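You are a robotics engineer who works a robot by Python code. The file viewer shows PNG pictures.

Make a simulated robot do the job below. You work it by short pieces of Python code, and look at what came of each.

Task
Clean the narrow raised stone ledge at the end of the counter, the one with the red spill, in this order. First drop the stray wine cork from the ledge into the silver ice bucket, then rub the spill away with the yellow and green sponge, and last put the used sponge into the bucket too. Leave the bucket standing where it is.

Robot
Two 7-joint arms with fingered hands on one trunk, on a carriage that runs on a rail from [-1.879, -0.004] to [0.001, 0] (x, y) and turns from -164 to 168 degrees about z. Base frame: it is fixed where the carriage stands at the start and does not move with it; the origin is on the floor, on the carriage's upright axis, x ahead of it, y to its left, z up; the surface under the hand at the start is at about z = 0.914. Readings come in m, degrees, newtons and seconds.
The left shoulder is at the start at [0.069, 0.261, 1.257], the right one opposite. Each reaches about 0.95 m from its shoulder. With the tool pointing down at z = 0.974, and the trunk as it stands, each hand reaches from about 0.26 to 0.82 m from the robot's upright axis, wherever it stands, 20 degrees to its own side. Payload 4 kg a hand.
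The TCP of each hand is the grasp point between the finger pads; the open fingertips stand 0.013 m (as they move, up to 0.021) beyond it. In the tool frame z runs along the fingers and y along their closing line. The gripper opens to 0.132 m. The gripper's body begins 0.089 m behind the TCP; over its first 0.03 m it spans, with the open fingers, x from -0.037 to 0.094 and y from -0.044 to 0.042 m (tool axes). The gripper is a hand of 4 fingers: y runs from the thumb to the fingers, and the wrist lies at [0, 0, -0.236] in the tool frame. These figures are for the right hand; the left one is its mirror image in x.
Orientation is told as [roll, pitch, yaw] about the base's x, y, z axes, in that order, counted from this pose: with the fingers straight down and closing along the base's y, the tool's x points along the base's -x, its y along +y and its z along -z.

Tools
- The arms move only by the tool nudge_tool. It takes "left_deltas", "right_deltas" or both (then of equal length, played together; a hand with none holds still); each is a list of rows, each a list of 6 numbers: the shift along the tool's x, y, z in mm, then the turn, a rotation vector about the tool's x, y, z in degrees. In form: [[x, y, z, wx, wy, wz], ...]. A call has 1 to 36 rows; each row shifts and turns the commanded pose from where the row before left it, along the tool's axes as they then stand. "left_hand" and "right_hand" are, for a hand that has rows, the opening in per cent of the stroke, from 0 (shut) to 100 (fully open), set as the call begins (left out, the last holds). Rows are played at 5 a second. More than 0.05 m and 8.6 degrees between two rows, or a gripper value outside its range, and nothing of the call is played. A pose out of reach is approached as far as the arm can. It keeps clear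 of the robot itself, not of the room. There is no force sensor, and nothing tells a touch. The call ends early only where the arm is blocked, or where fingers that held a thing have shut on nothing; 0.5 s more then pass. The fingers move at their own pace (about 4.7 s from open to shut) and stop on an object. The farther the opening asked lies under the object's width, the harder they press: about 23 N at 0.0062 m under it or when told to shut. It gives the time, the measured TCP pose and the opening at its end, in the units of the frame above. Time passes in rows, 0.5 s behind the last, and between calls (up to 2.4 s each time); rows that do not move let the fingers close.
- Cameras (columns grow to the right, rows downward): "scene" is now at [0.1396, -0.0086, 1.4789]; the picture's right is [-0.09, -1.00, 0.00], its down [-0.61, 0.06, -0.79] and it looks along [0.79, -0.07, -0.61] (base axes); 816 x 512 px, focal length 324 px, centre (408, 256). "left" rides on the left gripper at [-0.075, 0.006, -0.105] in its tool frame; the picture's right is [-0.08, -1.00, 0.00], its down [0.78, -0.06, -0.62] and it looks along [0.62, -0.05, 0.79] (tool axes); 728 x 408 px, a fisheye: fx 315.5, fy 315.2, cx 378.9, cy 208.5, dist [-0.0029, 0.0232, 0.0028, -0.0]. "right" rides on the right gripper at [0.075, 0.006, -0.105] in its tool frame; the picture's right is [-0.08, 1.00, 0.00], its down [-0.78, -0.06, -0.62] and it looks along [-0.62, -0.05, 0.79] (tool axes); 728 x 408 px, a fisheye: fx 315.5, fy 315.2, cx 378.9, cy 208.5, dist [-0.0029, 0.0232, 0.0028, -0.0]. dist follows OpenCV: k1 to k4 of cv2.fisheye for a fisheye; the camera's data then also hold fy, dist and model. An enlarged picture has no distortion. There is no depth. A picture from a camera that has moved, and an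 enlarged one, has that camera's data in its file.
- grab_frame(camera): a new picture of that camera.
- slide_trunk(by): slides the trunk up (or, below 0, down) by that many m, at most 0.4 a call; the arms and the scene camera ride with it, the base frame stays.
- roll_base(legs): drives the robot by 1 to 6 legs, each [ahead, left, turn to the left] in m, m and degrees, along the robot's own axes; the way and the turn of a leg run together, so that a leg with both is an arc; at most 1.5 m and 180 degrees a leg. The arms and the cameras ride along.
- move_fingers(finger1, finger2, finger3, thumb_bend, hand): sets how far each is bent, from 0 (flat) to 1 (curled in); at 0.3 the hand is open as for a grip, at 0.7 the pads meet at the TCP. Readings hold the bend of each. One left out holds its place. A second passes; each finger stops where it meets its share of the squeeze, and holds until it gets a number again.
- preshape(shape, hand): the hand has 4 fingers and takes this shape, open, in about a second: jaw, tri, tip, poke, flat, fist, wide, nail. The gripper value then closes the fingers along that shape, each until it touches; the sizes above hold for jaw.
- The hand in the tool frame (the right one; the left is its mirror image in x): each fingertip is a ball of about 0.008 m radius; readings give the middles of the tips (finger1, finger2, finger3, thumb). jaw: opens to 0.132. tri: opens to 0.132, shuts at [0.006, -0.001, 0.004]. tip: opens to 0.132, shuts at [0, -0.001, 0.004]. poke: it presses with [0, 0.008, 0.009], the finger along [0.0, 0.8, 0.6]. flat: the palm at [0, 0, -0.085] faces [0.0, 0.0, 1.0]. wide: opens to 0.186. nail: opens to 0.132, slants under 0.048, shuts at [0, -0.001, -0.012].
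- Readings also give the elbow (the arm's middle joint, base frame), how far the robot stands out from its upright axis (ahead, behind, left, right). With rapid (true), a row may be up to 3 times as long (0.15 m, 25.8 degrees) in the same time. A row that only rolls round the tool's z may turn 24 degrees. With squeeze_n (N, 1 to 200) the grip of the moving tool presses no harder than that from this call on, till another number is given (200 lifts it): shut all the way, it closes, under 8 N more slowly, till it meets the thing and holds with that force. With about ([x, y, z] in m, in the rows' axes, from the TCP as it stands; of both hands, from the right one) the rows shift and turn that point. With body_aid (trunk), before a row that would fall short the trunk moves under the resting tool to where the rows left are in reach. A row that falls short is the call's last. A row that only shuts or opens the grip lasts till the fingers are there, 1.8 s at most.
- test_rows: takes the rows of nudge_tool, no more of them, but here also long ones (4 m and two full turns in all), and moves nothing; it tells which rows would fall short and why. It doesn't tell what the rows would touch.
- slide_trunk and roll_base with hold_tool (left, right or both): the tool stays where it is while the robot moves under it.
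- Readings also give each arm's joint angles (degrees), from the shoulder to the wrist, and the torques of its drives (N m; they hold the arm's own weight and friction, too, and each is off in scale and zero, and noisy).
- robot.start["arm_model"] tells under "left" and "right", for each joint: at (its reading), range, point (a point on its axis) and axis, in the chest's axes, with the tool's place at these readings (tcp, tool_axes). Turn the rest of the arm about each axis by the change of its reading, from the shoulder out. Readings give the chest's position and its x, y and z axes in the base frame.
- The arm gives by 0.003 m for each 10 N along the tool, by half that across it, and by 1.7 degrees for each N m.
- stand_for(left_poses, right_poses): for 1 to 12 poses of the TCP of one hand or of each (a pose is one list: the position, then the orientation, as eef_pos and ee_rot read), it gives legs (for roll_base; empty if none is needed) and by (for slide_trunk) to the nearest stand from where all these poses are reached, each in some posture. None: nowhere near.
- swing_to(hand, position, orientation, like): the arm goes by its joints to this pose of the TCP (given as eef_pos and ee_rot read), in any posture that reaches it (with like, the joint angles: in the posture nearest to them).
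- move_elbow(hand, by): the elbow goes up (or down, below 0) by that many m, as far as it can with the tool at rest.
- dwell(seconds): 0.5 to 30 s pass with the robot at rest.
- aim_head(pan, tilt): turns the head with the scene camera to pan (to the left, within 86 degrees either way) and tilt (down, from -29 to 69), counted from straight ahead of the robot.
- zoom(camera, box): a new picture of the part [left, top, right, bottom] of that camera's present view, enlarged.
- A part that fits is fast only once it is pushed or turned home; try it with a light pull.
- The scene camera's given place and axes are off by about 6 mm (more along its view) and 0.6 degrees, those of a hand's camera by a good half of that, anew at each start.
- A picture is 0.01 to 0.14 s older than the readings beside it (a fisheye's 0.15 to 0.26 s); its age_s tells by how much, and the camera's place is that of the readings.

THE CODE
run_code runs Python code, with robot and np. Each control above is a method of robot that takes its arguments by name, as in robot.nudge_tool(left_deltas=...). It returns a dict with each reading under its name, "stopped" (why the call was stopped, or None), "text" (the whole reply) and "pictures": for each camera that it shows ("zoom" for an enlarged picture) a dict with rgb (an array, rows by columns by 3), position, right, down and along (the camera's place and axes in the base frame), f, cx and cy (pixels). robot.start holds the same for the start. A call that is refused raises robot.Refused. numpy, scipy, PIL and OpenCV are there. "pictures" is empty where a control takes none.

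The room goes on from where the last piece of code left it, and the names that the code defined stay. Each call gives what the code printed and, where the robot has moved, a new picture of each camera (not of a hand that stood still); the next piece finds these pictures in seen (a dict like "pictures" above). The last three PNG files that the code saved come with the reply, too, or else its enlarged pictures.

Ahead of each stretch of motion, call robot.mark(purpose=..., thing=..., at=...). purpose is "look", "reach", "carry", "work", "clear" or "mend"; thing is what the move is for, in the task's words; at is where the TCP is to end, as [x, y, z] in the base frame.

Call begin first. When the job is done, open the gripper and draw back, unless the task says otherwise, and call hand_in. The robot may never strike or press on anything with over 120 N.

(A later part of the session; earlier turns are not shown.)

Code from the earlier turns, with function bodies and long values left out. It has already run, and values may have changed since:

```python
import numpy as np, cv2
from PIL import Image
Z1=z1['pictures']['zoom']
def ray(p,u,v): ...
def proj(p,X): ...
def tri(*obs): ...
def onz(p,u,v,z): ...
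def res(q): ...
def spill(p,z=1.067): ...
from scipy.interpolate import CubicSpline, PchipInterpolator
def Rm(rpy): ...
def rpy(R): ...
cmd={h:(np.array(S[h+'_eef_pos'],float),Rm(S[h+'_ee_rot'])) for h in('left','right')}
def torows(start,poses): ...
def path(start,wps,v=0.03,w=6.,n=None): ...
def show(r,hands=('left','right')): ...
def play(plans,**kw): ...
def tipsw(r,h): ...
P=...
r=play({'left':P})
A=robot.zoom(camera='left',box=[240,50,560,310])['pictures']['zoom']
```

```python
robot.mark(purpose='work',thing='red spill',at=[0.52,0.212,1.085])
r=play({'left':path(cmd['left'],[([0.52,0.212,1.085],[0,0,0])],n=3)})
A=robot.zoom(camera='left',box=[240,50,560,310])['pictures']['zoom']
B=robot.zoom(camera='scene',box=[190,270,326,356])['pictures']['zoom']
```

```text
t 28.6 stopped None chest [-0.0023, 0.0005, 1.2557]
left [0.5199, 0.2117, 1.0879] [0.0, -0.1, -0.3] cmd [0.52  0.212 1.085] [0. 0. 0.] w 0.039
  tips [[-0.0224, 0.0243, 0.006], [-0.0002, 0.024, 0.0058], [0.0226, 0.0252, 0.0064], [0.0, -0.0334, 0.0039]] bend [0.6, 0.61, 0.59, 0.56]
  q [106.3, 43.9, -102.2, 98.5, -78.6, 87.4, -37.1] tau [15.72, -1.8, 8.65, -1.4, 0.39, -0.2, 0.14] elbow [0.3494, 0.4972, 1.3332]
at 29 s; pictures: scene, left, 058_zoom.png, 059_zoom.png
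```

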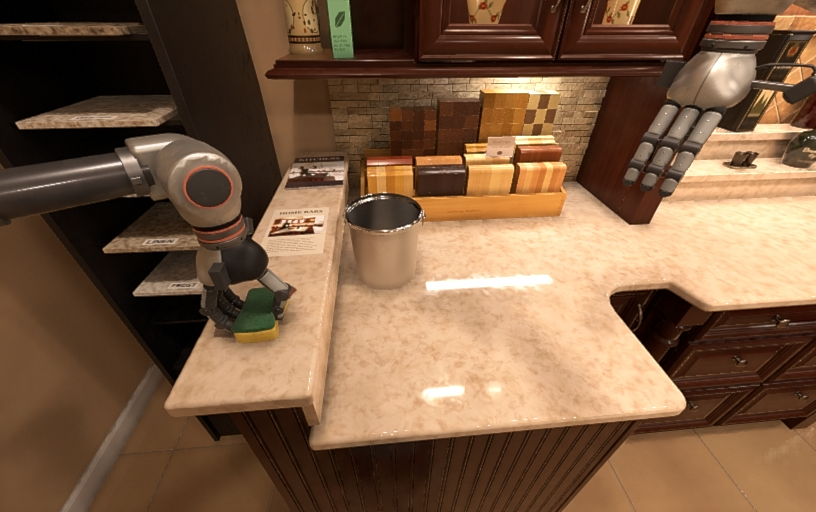

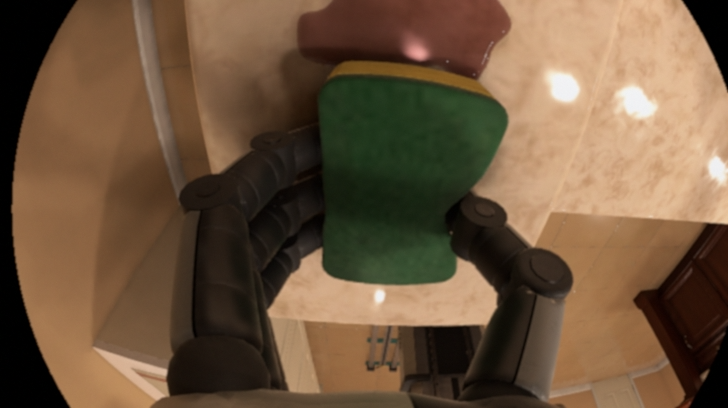

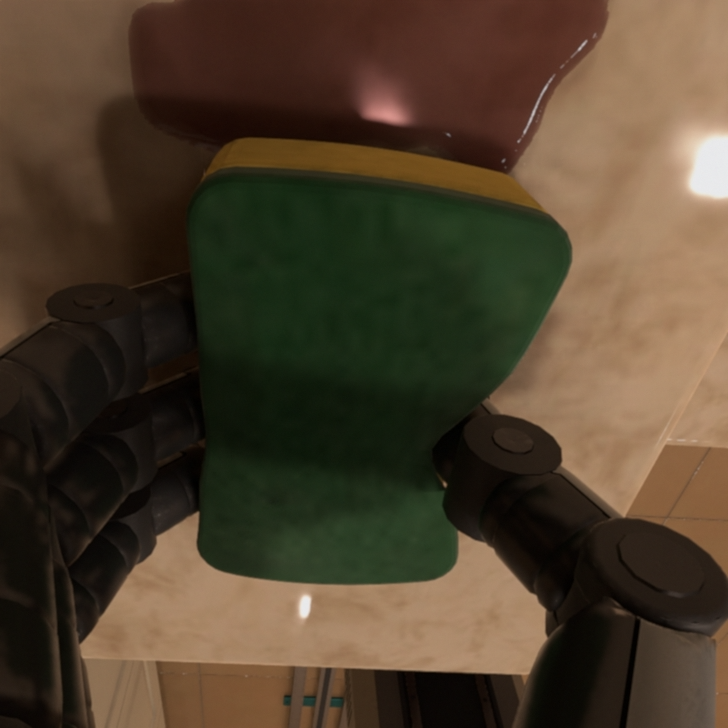

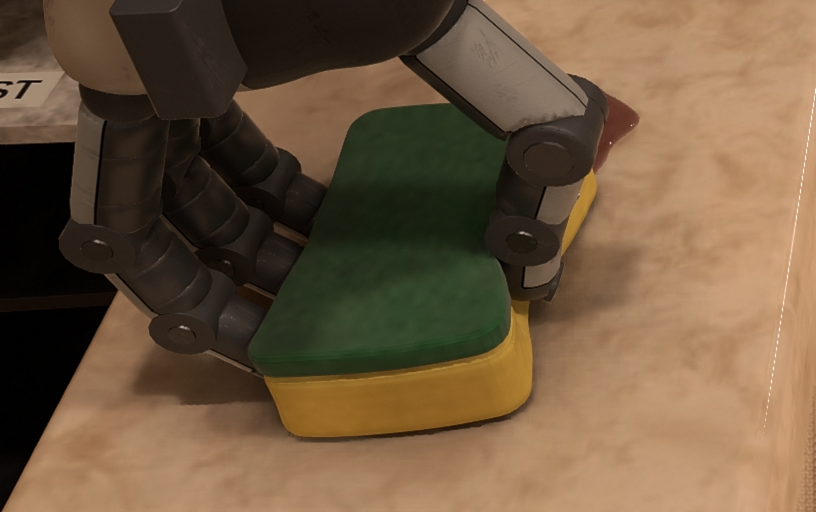

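```python
robot.mark(purpose='work',thing='red spill',at=[0.585,0.212,1.085])
r=play({'left':path(cmd['left'],[([0.585,0.212,1.085],[0,0,0])],n=12)})
A=robot.zoom(camera='left',box=[240,0,560,260])['pictures']['zoom']
B=robot.zoom(camera='scene',box=[205,235,341,321])['pictures']['zoom']
```

```text
t 31.6 stopped None chest [-0.0024, 0.0006, 1.2556]
left [0.584, 0.2118, 1.0865] [-0.1, 0.0, 0.1] cmd [0.585 0.212 1.085] [0. 0. 0.] w 0.0392
  tips [[-0.0224, 0.0243, 0.006], [0.0002, 0.024, 0.0062], [0.0226, 0.0252, 0.0064], [0.0, -0.0334, 0.0039]] bend [0.6, 0.6, 0.59, 0.56]
  q [104.1, 38.3, -101.6, 84.1, -78.8, 88.3, -45.4] tau [18.35, -0.61, 9.14, -1.2, 0.4, -0.38, 0.12] elbow [0.3703, 0.4692, 1.3262]
at 32 s; pictures: scene, left, 062_zoom.png, 063_zoom.png
```

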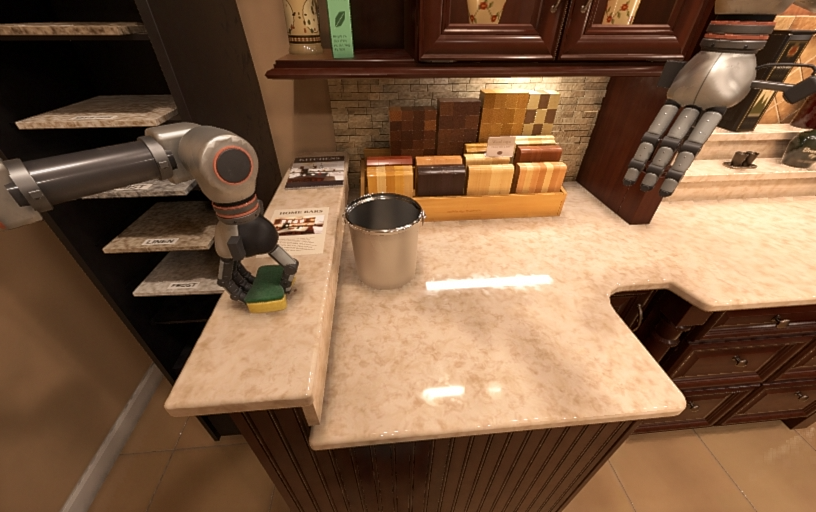

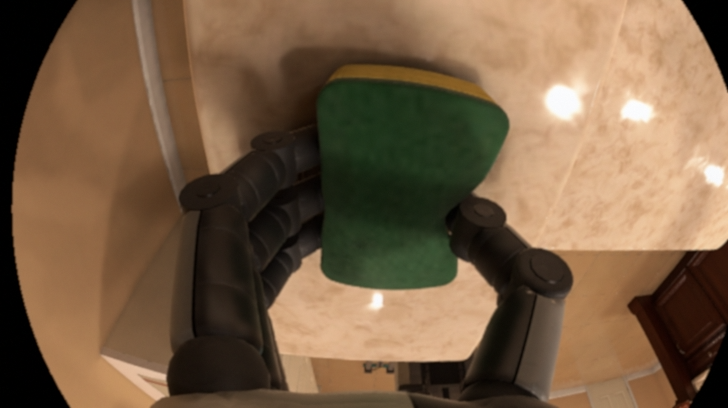

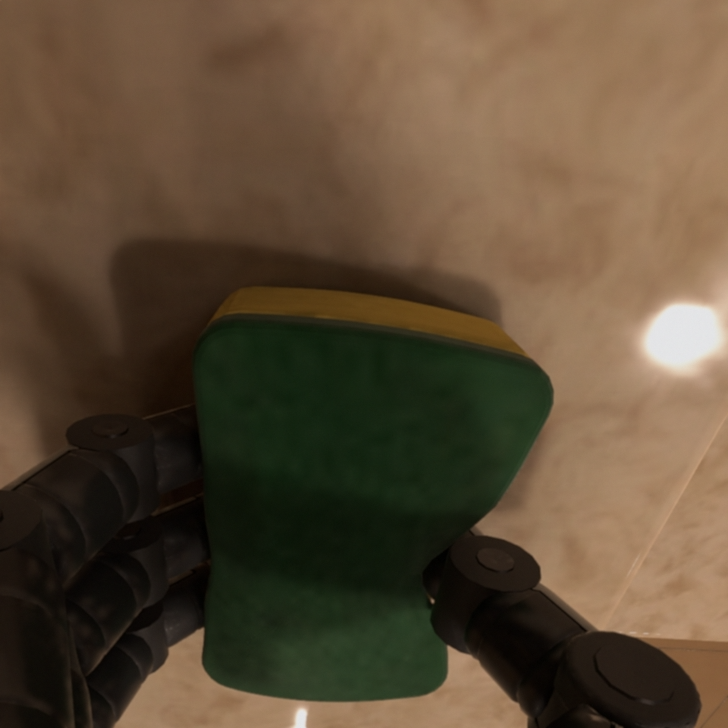

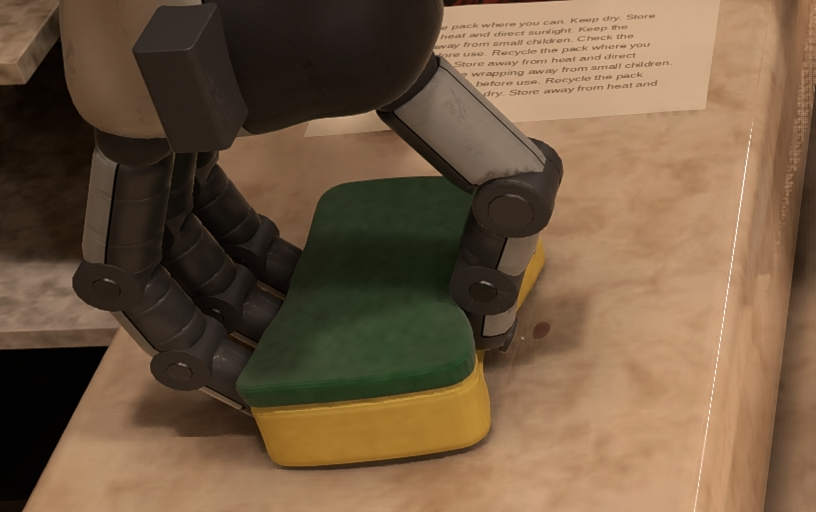

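```python
print('drop',onz(B,541,330,1.067))
robot.mark(purpose='work',thing='red spill',at=[0.50,0.21,1.0845])
z=1.0845
W=[(0.608,0.198),(0.595,0.178),(0.552,0.179),(0.535,0.208),(0.552,0.238),(0.597,0.240),(0.612,0.222),(0.585,0.208),(0.50,0.21)]
P=path(cmd['left'],[([x,y,z],[0,0,0]) for x,y in W],n=36)
r=play({'left':P})
A=robot.zoom(camera='left',box=[240,0,560,200])['pictures']['zoom']
B=robot.zoom(camera='scene',box=[205,245,341,331])['pictures']['zoom']
```

```text
drop [0.5897 0.1564 1.067 ]
t 39.0 stopped None chest [-0.0018, 0.0006, 1.2554]
left [0.5007, 0.2109, 1.0864] [-0.1, -0.1, 0.2] cmd [0.5    0.21   1.0845] [0. 0. 0.] w 0.0387
  tips [[-0.0224, 0.0243, 0.006], [0.0002, 0.024, 0.0062], [0.0226, 0.0252, 0.0064], [0.0, -0.0334, 0.0039]] bend [0.61, 0.61, 0.6, 0.56]
  q [107.0, 45.1, -102.5, 102.6, -78.6, 86.9, -33.9] tau [14.84, -1.7, 8.31, -0.78, 1.08, 0.4, 0.07] elbow [0.3413, 0.5031, 1.3315]
at 39 s; pictures: scene, left, 066_zoom.png, 067_zoom.png
```

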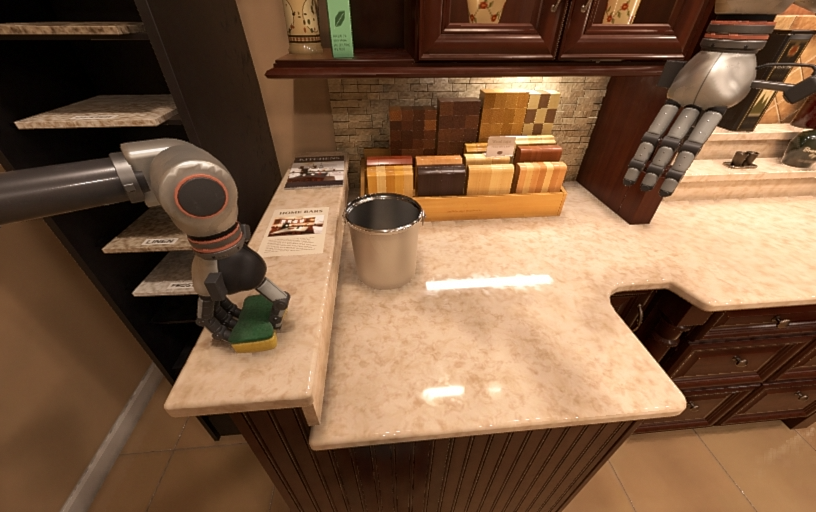

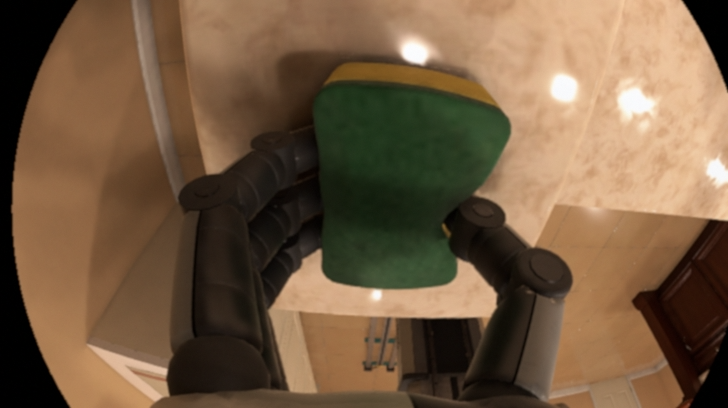

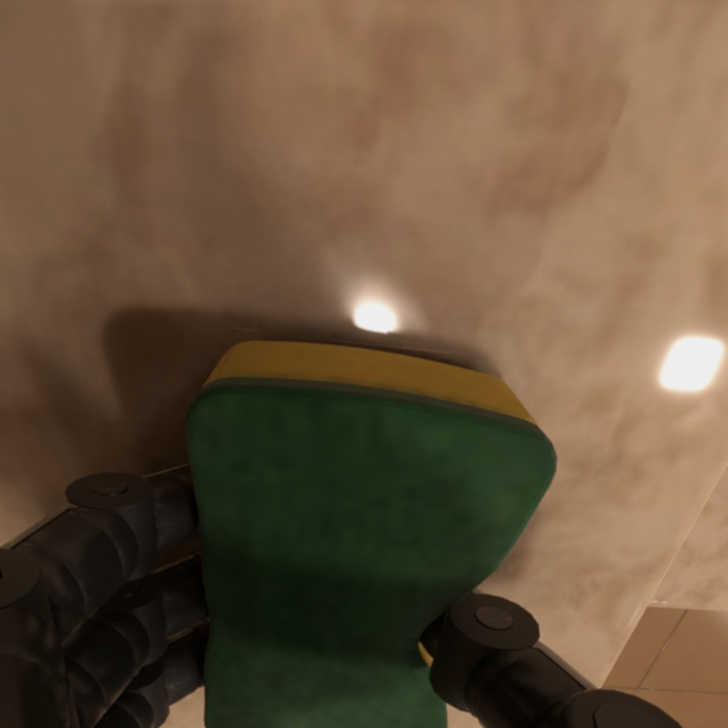

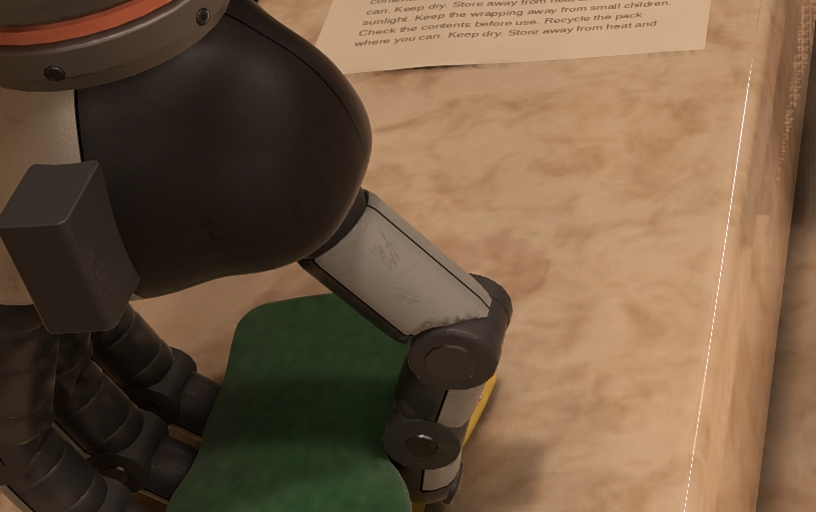

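```python
xs=np.arange(0.70,0.42,-0.0005);ys=np.arange(0.305,0.10,-0.0005)
G=np.stack([*np.meshgrid(xs,ys,indexing='ij'),np.full((len(xs),len(ys)),1.067)],-1).reshape(-1,3)
def top(p):
    uv=proj(p,G).reshape(len(xs),len(ys),2).astype(np.float32)
    return cv2.remap(np.ascontiguousarray(p['rgb']),uv[...,0],uv[...,1],cv2.INTER_LINEAR)
def red(im):
    f=np.log(cv2.GaussianBlur(im.astype(np.float32),(0,0),2)+1)
    v=0.5*(f[...,0]+f[...,2])-f[...,1]
    m=np.median(v[im.sum(-1)>200])
    return cv2.applyColorMap(np.clip((v-m)*2500+100,0,255).astype(np.uint8),cv2.COLORMAP_JET)[...,::-1]
def sheet(ps,name):
    t=[top(p) for p in ps]
    Image.fromarray(np.vstack([np.hstack(t),np.hstack([red(a) for a in t])])).save(name)
sheet([Z1,B,A],'cmp.png')
```

```text
at 39 s; pictures: cmp.png
```

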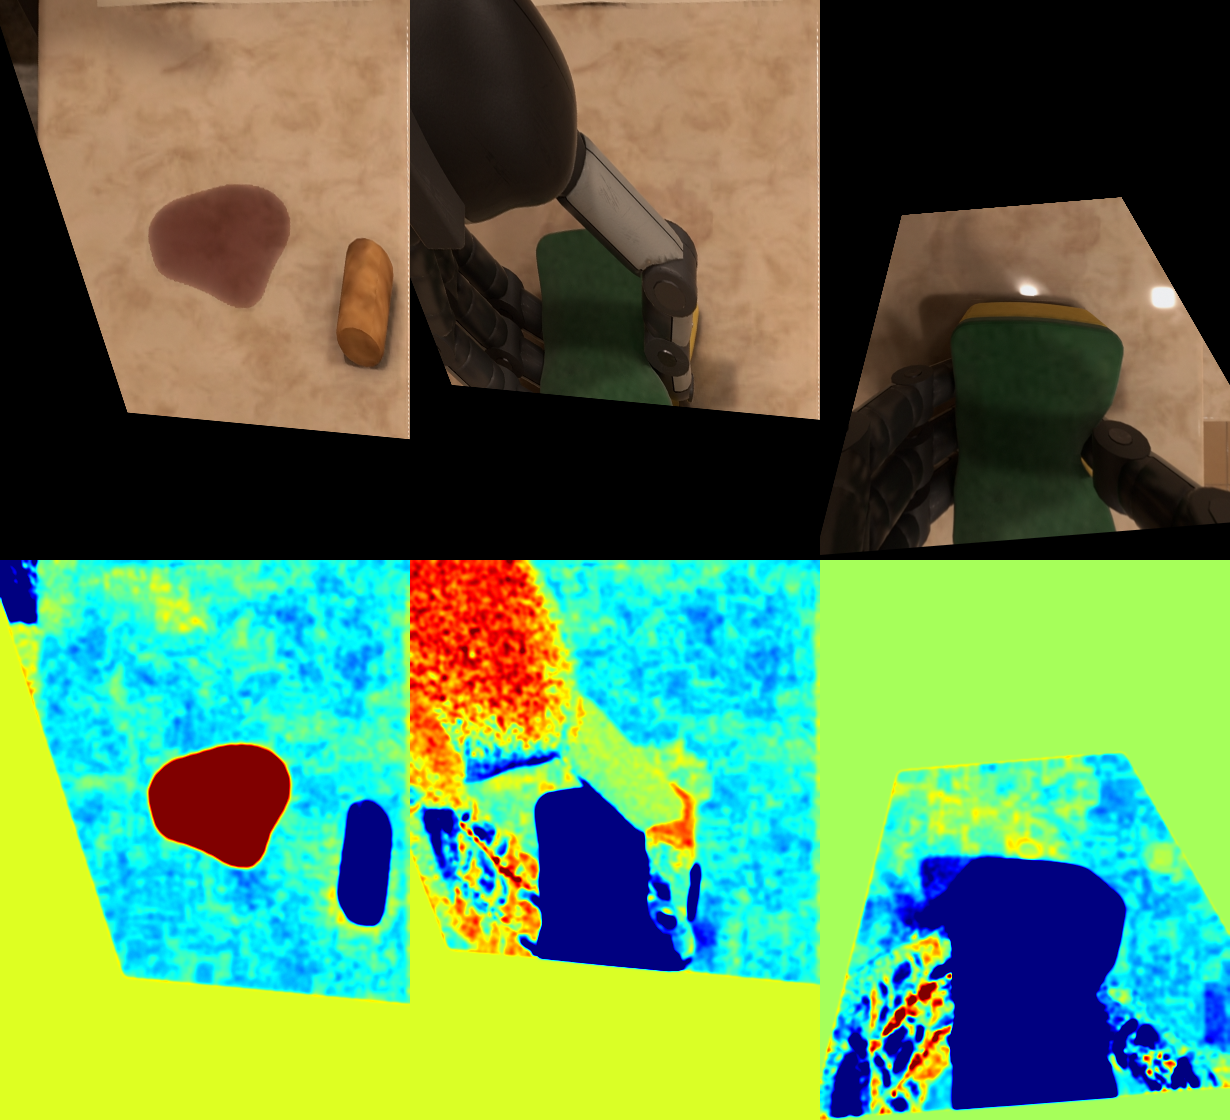

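```python
robot.mark(purpose='work',thing='red spill',at=[0.53,0.176,1.083])
z=1.083
kx=[0.50,0.615,0.535,0.615,0.535,0.618,0.53]
ky=[0.21,0.241,0.236,0.214,0.198,0.180,0.176]
t=np.arange(1,37)/6
X=PchipInterpolator(range(7),kx)(t)
Y=PchipInterpolator([0,0.55,1,2,3,4,5,6],[0.21,0.239]+ky[1:])(t)
P=[(np.array([x,y,z]),Rm([0,0,0])) for x,y in zip(X,Y)]
r=play({'left':P})
A=robot.zoom(camera='left',box=[160,0,520,200])['pictures']['zoom']
B=robot.zoom(camera='scene',box=[205,245,341,331])['pictures']['zoom']
```

```text
t 46.6 stopped None chest [-0.0023, 0.0008, 1.2555]
left [0.5305, 0.1765, 1.0857] [-0.2, -0.4, 0.3] cmd [0.53  0.176 1.083] [0. 0. 0.] w 0.0388
  tips [[-0.0229, 0.0231, 0.0059], [0.0001, 0.0239, 0.0047], [0.0228, 0.0249, 0.0047], [0.0, -0.0334, 0.0039]] bend [0.61, 0.61, 0.6, 0.56]
  q [105.9, 38.2, -102.5, 95.2, -78.0, 86.1, -34.6] tau [15.23, -1.58, 8.17, -0.47, 1.1, 0.36, 0.07] elbow [0.3678, 0.4658, 1.335]
at 47 s; pictures: scene, left, 070_zoom.png, 071_zoom.png
```

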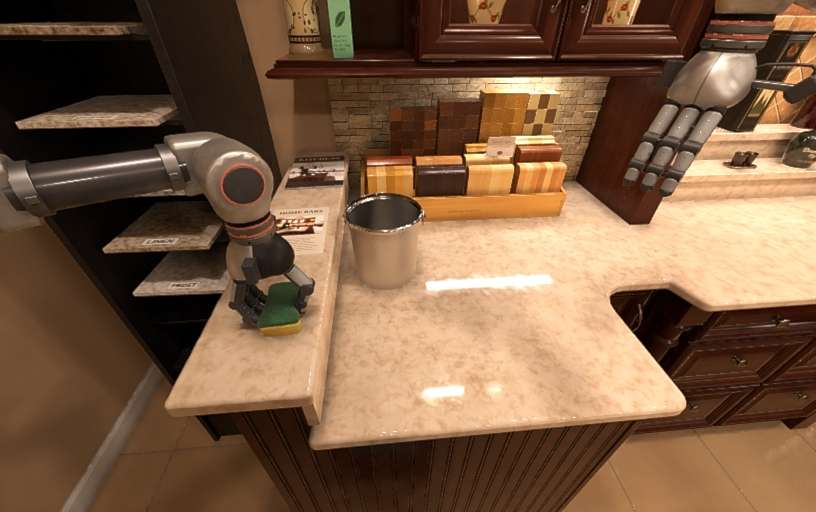

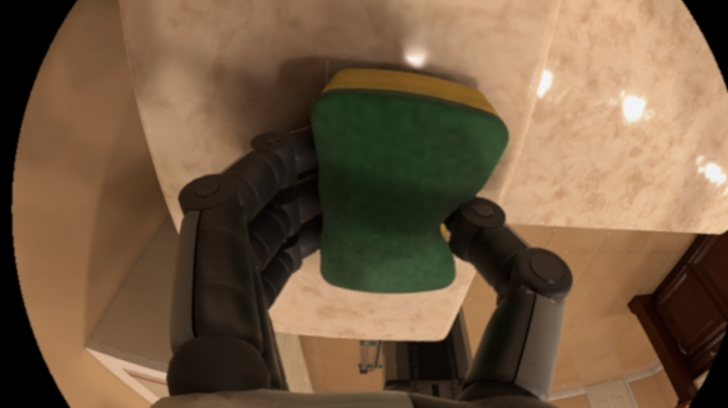

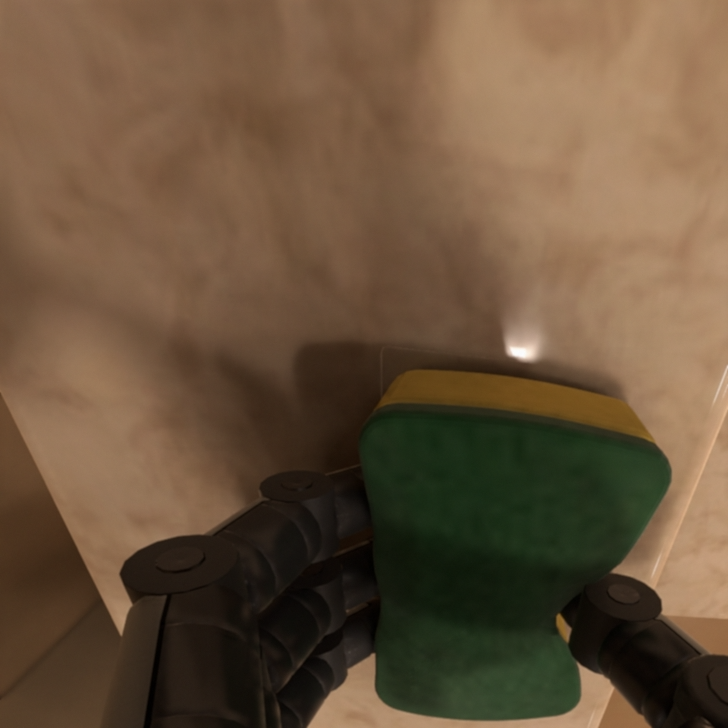

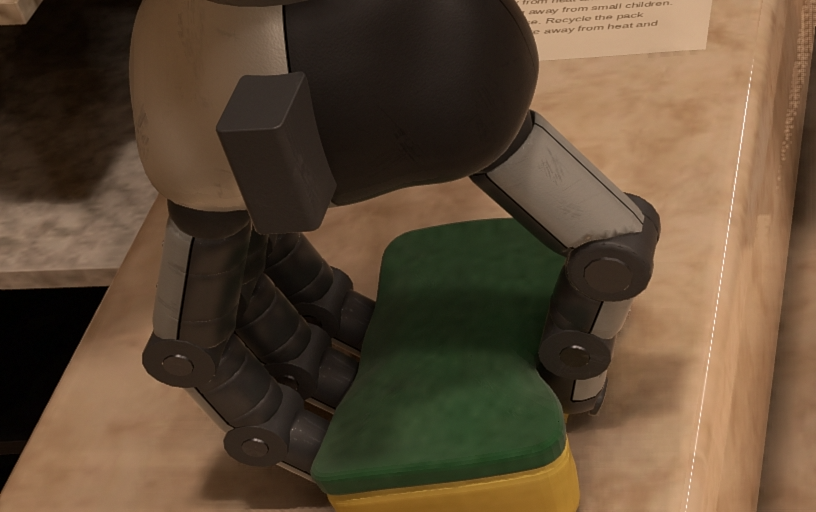

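```python
Aprev=A
robot.mark(purpose='carry',thing='used sponge',at=[0.82,-0.003,1.065])
P=path(cmd['left'],[([0.534,0.175,1.122],[0,0,0]),([0.63,0.115,1.18],[0,-9,-8]),([0.745,0.038,1.18],[0,-22,-16]),([0.795,0.008,1.158],[0,-28,-19])],n=14)
print(np.abs(torows(cmd['left'],P)).max(0))
r=play({'left':P})
B=robot.zoom(camera='scene',box=[205,250,341,336])['pictures']['zoom']
B2=robot.zoom(camera='scene',box=[150,240,400,420])['pictures']['zoom']
Image.fromarray(B['rgb']).save('b.png');Image.fromarray(B2['rgb']).save('b2.png')
sheet([Z1,B,Aprev],'cmp.png')
```

```text
[34.1037976  18.35890006 22.00530294  0.61562937  3.34253374  2.75959229]
t 49.8 stopped None chest [-0.0015, 0.0001, 1.2566]
left [0.7954, 0.0067, 1.1584] [0.0, -28.0, -18.8] cmd [0.795 0.008 1.158] [  0. -28. -19.] w 0.0388
  tips [[-0.0237, 0.024, 0.0065], [-0.0002, 0.0237, 0.006], [0.0227, 0.0251, 0.0051], [0.0, -0.0334, 0.0039]] bend [0.6, 0.6, 0.6, 0.56]
  q [102.1, 3.4, -96.3, 36.8, -85.5, 69.4, -74.5] tau [24.31, 1.47, 6.59, -1.43, 0.71, -0.52, 0.14] elbow [0.4351, 0.2516, 1.3334]
at 50 s; pictures: scene, left, b.png, b2.png, cmp.png
```

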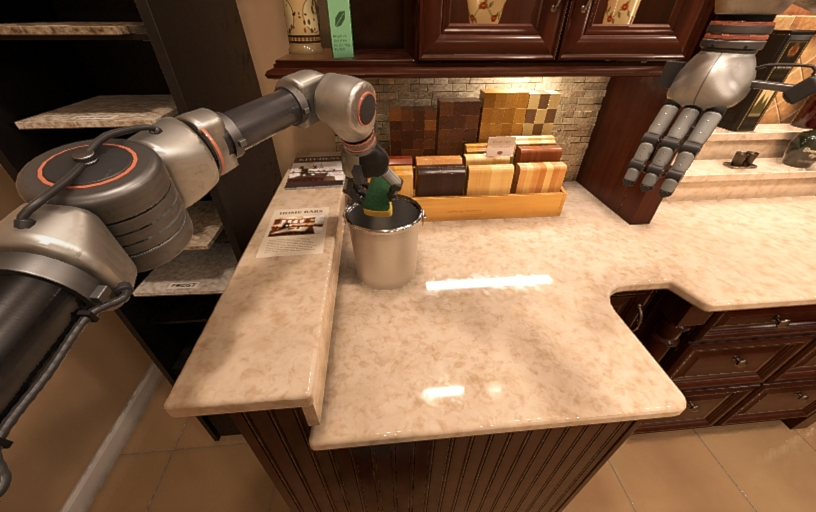

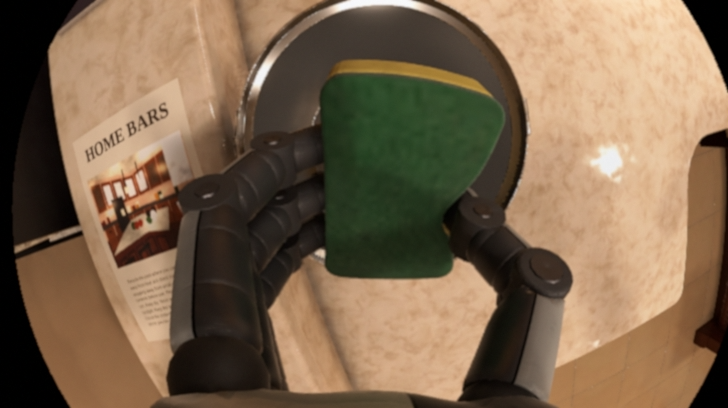

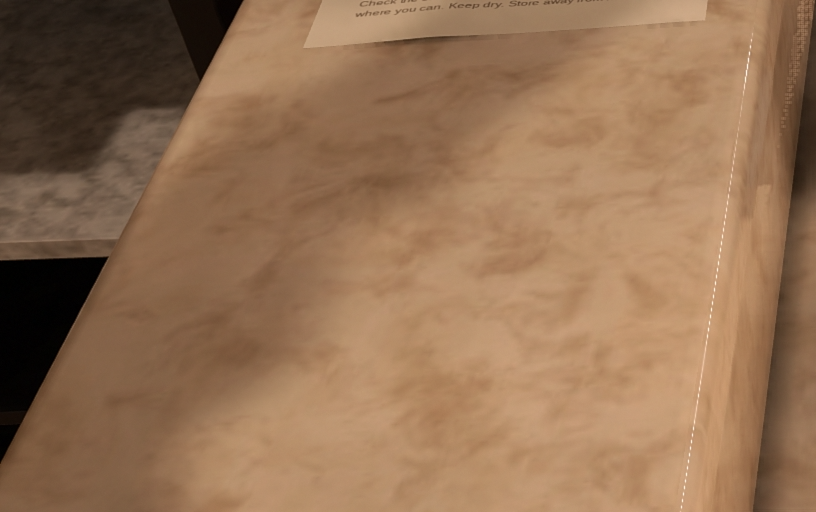

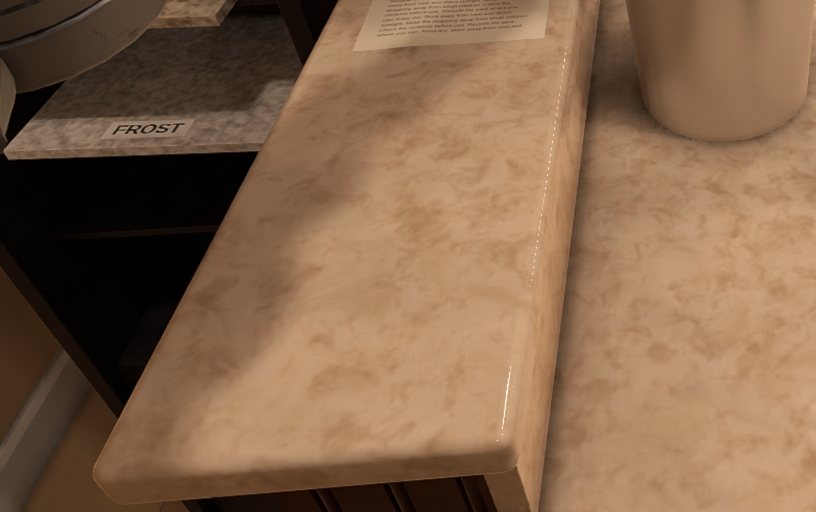

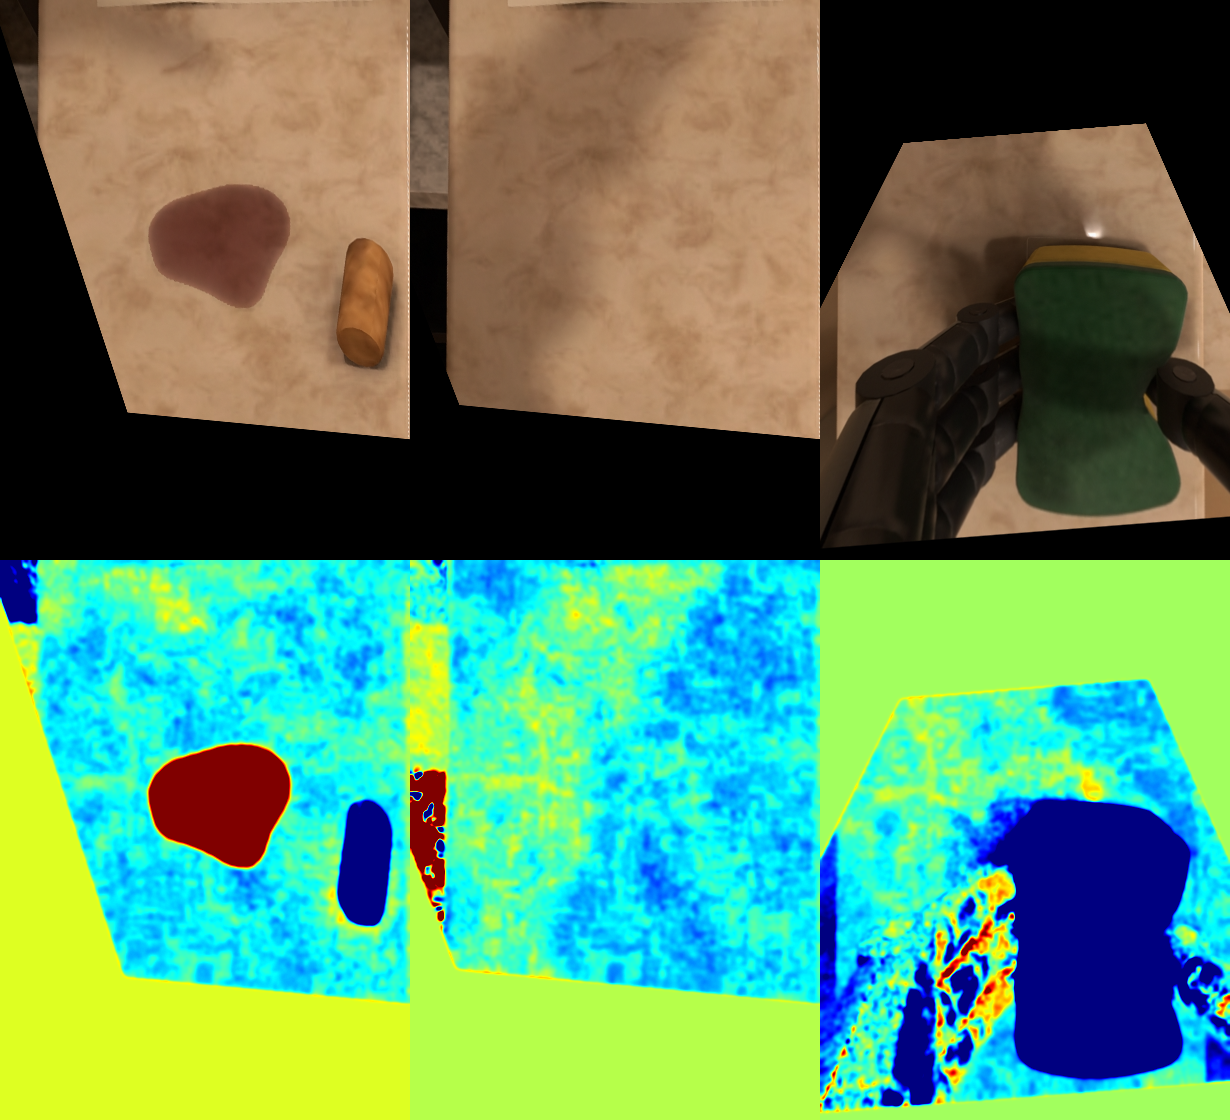

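```python
robot.mark(purpose='carry',thing='used sponge',at=[0.824,-0.005,1.088])
r=play({'left':path(cmd['left'],[([0.815,-0.001,1.128],[0,-30,-19]),([0.824,-0.005,1.088],[0,-30,-19])],n=6)})
B=robot.zoom(camera='scene',box=[300,150,490,270])['pictures']['zoom']
C=robot.zoom(camera='right',box=[430,260,540,360])['pictures']['zoom']
```

```text
t 51.3 stopped None chest [-0.0015, 0.0002, 1.2566]
left [0.8244, -0.0048, 1.0878] [0.0, -29.9, -18.8] cmd [ 0.824 -0.005  1.088] [  0. -30. -19.] w 0.0388
  tips [[-0.0237, 0.024, 0.0065], [-0.0002, 0.0237, 0.006], [0.0227, 0.0251, 0.0051], [0.0, -0.0334, 0.0039]] bend [0.6, 0.6, 0.6, 0.56]
  q [95.2, -1.3, -96.9, 27.8, -87.1, 62.0, -78.5] tau [23.6, 1.64, 5.67, -0.64, 0.7, -0.55, 0.14] elbow [0.4371, 0.2204, 1.2881]
at 51 s; pictures: scene, left, 078_zoom.png, 079_zoom.png
```

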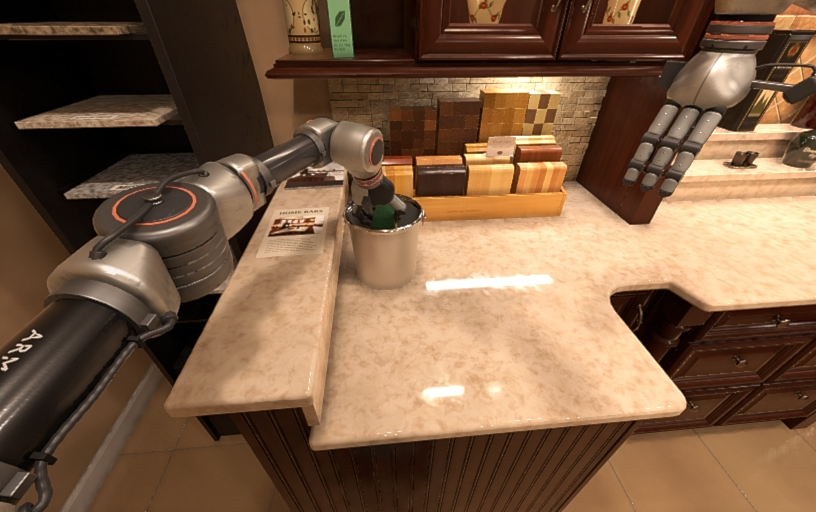

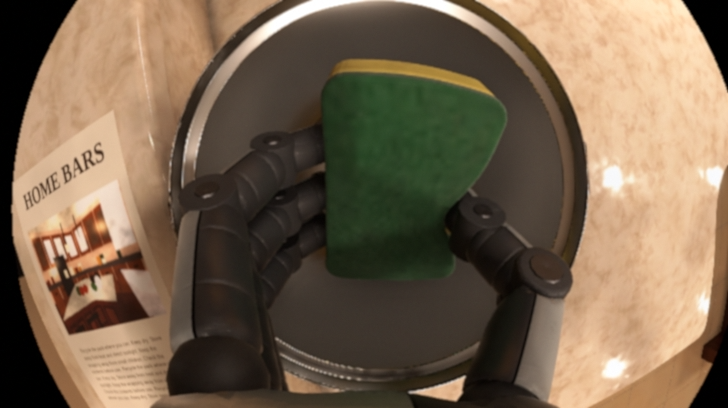

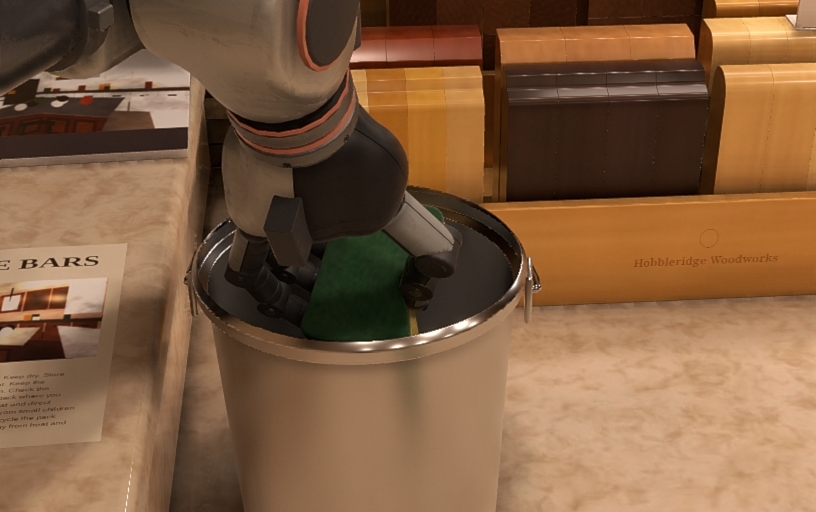

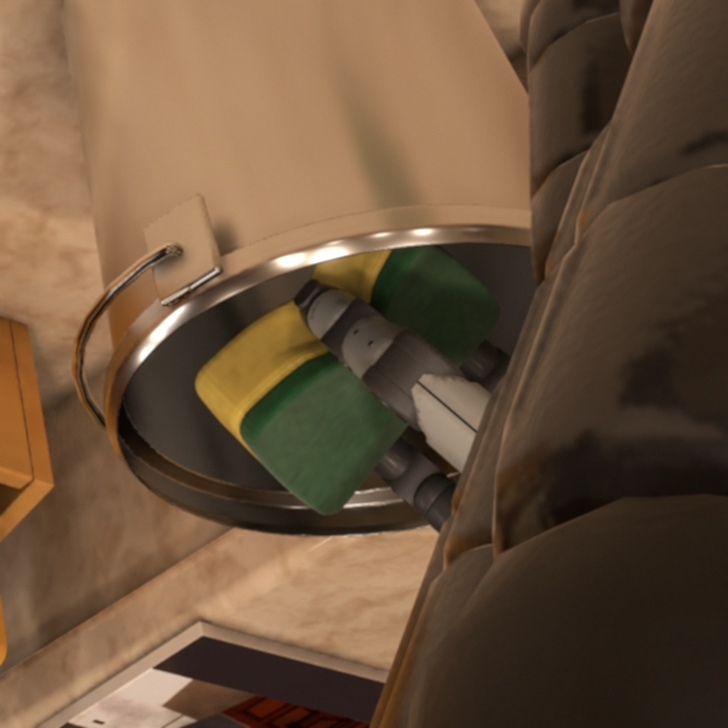

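```python
robot.mark(purpose='clear',thing='used sponge',at=[0.824,-0.005,1.088])
r=play({'left':[cmd['left']]},left_hand=60)
A=robot.zoom(camera='left',box=[280,90,480,280])['pictures']['zoom']
```

```text
t 52.4 stopped None chest [-0.0015, 0.0003, 1.2566]
left [0.8245, -0.0045, 1.0879] [0.0, -29.9, -18.8] cmd [ 0.824 -0.005  1.088] [  0. -30. -19.] w 0.0791
  tips [[-0.0235, 0.0482, 0.0047], [-0.0004, 0.0477, 0.0049], [0.023, 0.048, 0.0047], [0.0, -0.0497, 0.0045]] bend [0.46, 0.46, 0.46, 0.46]
  q [95.2, -1.2, -96.9, 27.9, -87.1, 62.0, -78.5] tau [24.25, 1.2, 5.77, -0.93, 0.79, -0.46, 0.09] elbow [0.4371, 0.2204, 1.2881]
at 52 s; pictures: scene, left, 082_zoom.png
```

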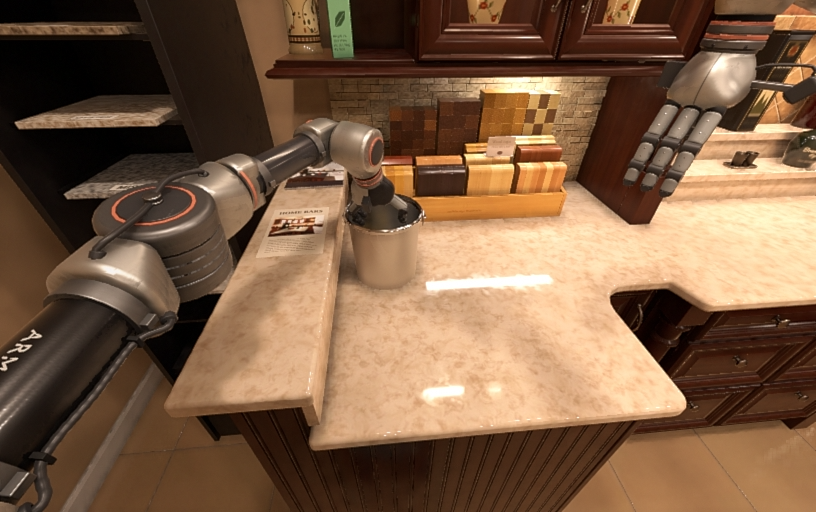

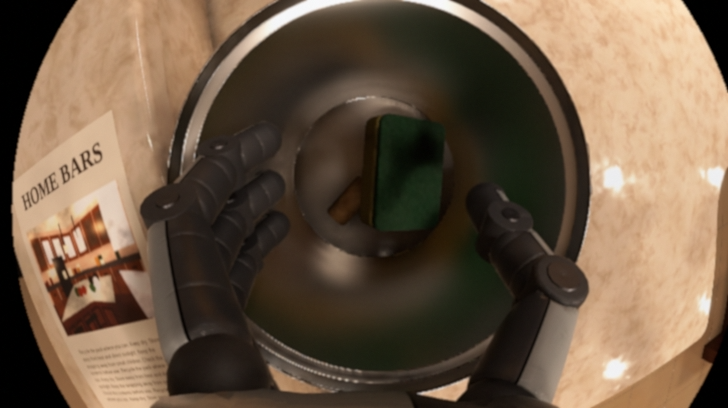

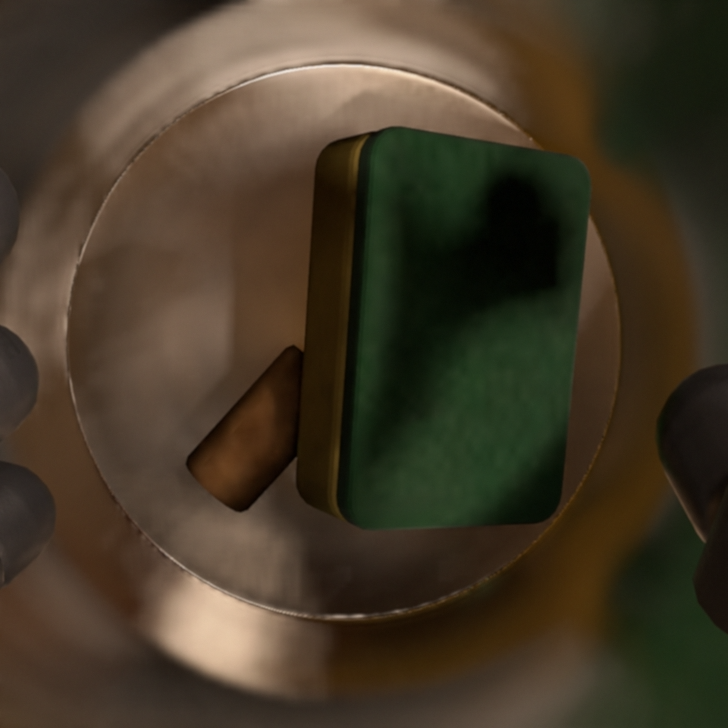

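```python
robot.mark(purpose='clear',thing='silver ice bucket',at=[0.61,0.2,1.29])
P=path(cmd['left'],[([0.80,0.003,1.16],[0,-29,-18]),([0.71,0.09,1.25],[0,-15,-10]),([0.61,0.2,1.29],[0,0,0])],n=15)
r=play({'left':P})
B=robot.zoom(camera='scene',box=[230,250,366,336])['pictures']['zoom']
B2=robot.zoom(camera='scene',box=[300,180,490,300])['pictures']['zoom']
uv=proj(r['pictures']['left'] if 'left' in r['pictures'] else robot.grab_frame(camera='left')['pictures']['left'],[0.575,0.205,1.067])[0]
A=robot.zoom(camera='left',box=[int(uv[0]-100),max(0,int(uv[1]-100)),int(uv[0]+100),int(uv[1]+100)])['pictures']['zoom']
Image.fromarray(A['rgb']).save('a.png');Image.fromarray(B2['rgb']).save('b2.png')
sheet([Z1,B,A],'cmp.png')
```

```text
t 55.7 stopped None chest [-0.0019, 0.0004, 1.2566]
left [0.6102, 0.2005, 1.2909] [-0.1, 0.0, -0.2] cmd [0.61 0.2  1.29] [-0.  0. -0.] w 0.0798
  tips [[-0.0235, 0.0482, 0.0047], [-0.0004, 0.0477, 0.0049], [0.023, 0.048, 0.0047], [0.0, -0.0497, 0.0045]] bend [0.46, 0.46, 0.46, 0.46]
  q [120.0, 27.5, -100.4, 60.9, -68.3, 106.0, -56.1] tau [19.4, -2.23, 7.77, -2.68, 0.89, 0.08, 0.12] elbow [0.3694, 0.4068, 1.4239]
at 56 s; pictures: scene, left, a.png, b2.png, cmp.png
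```

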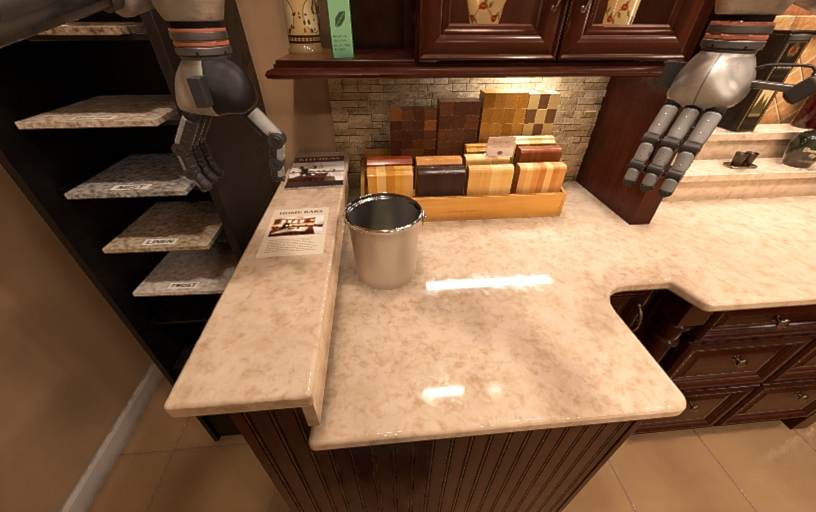

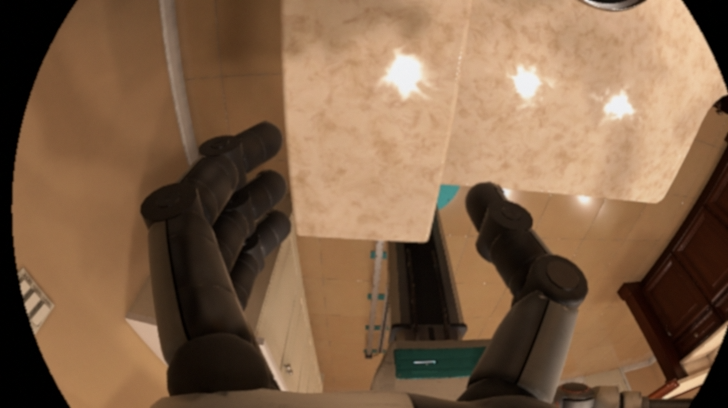

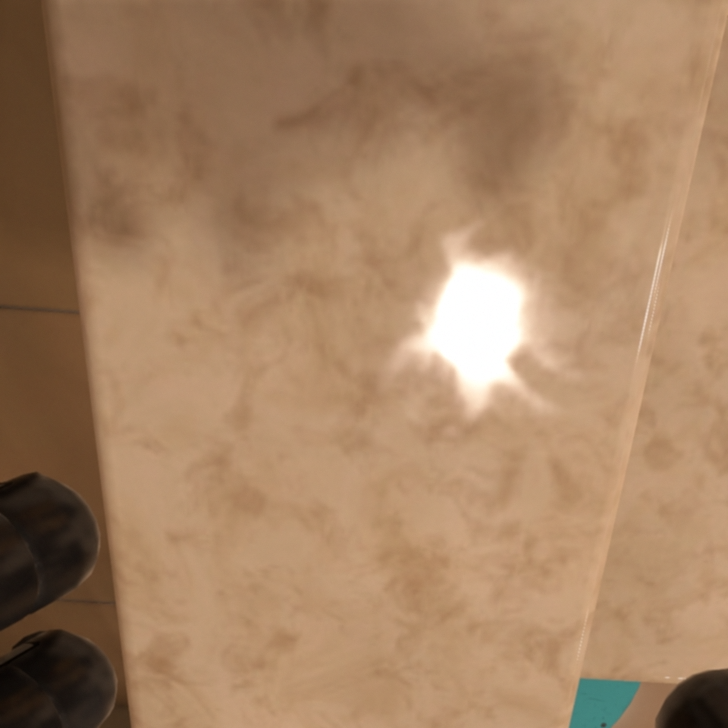

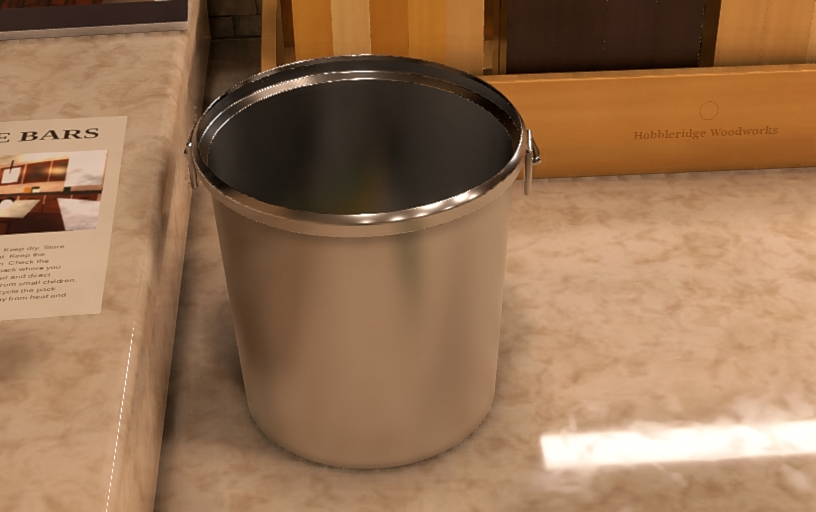

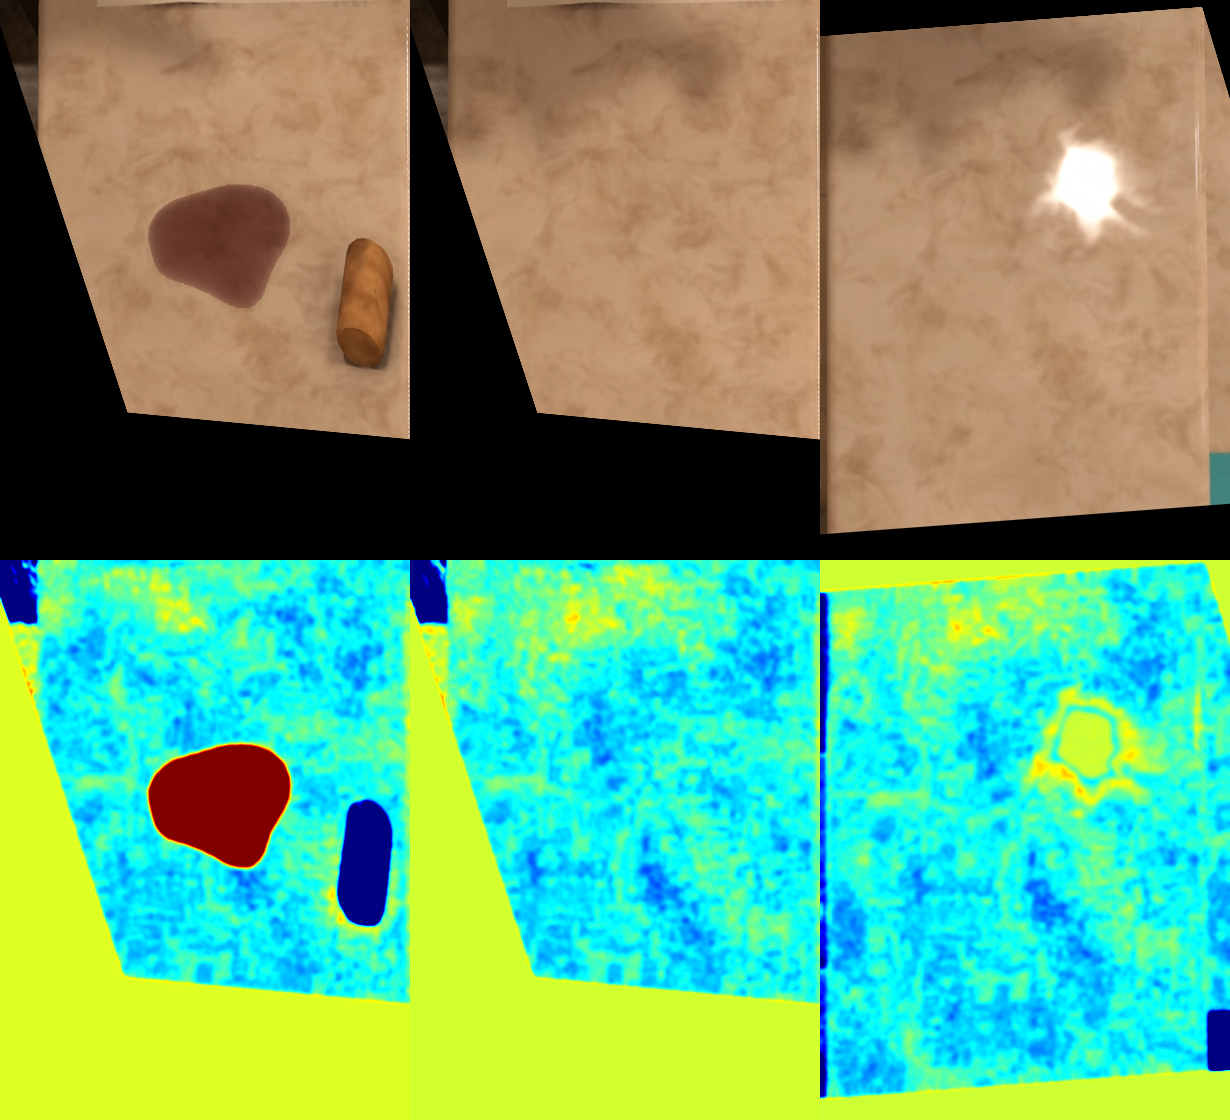

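Request:
hand_in()

```text
Handed in.
```

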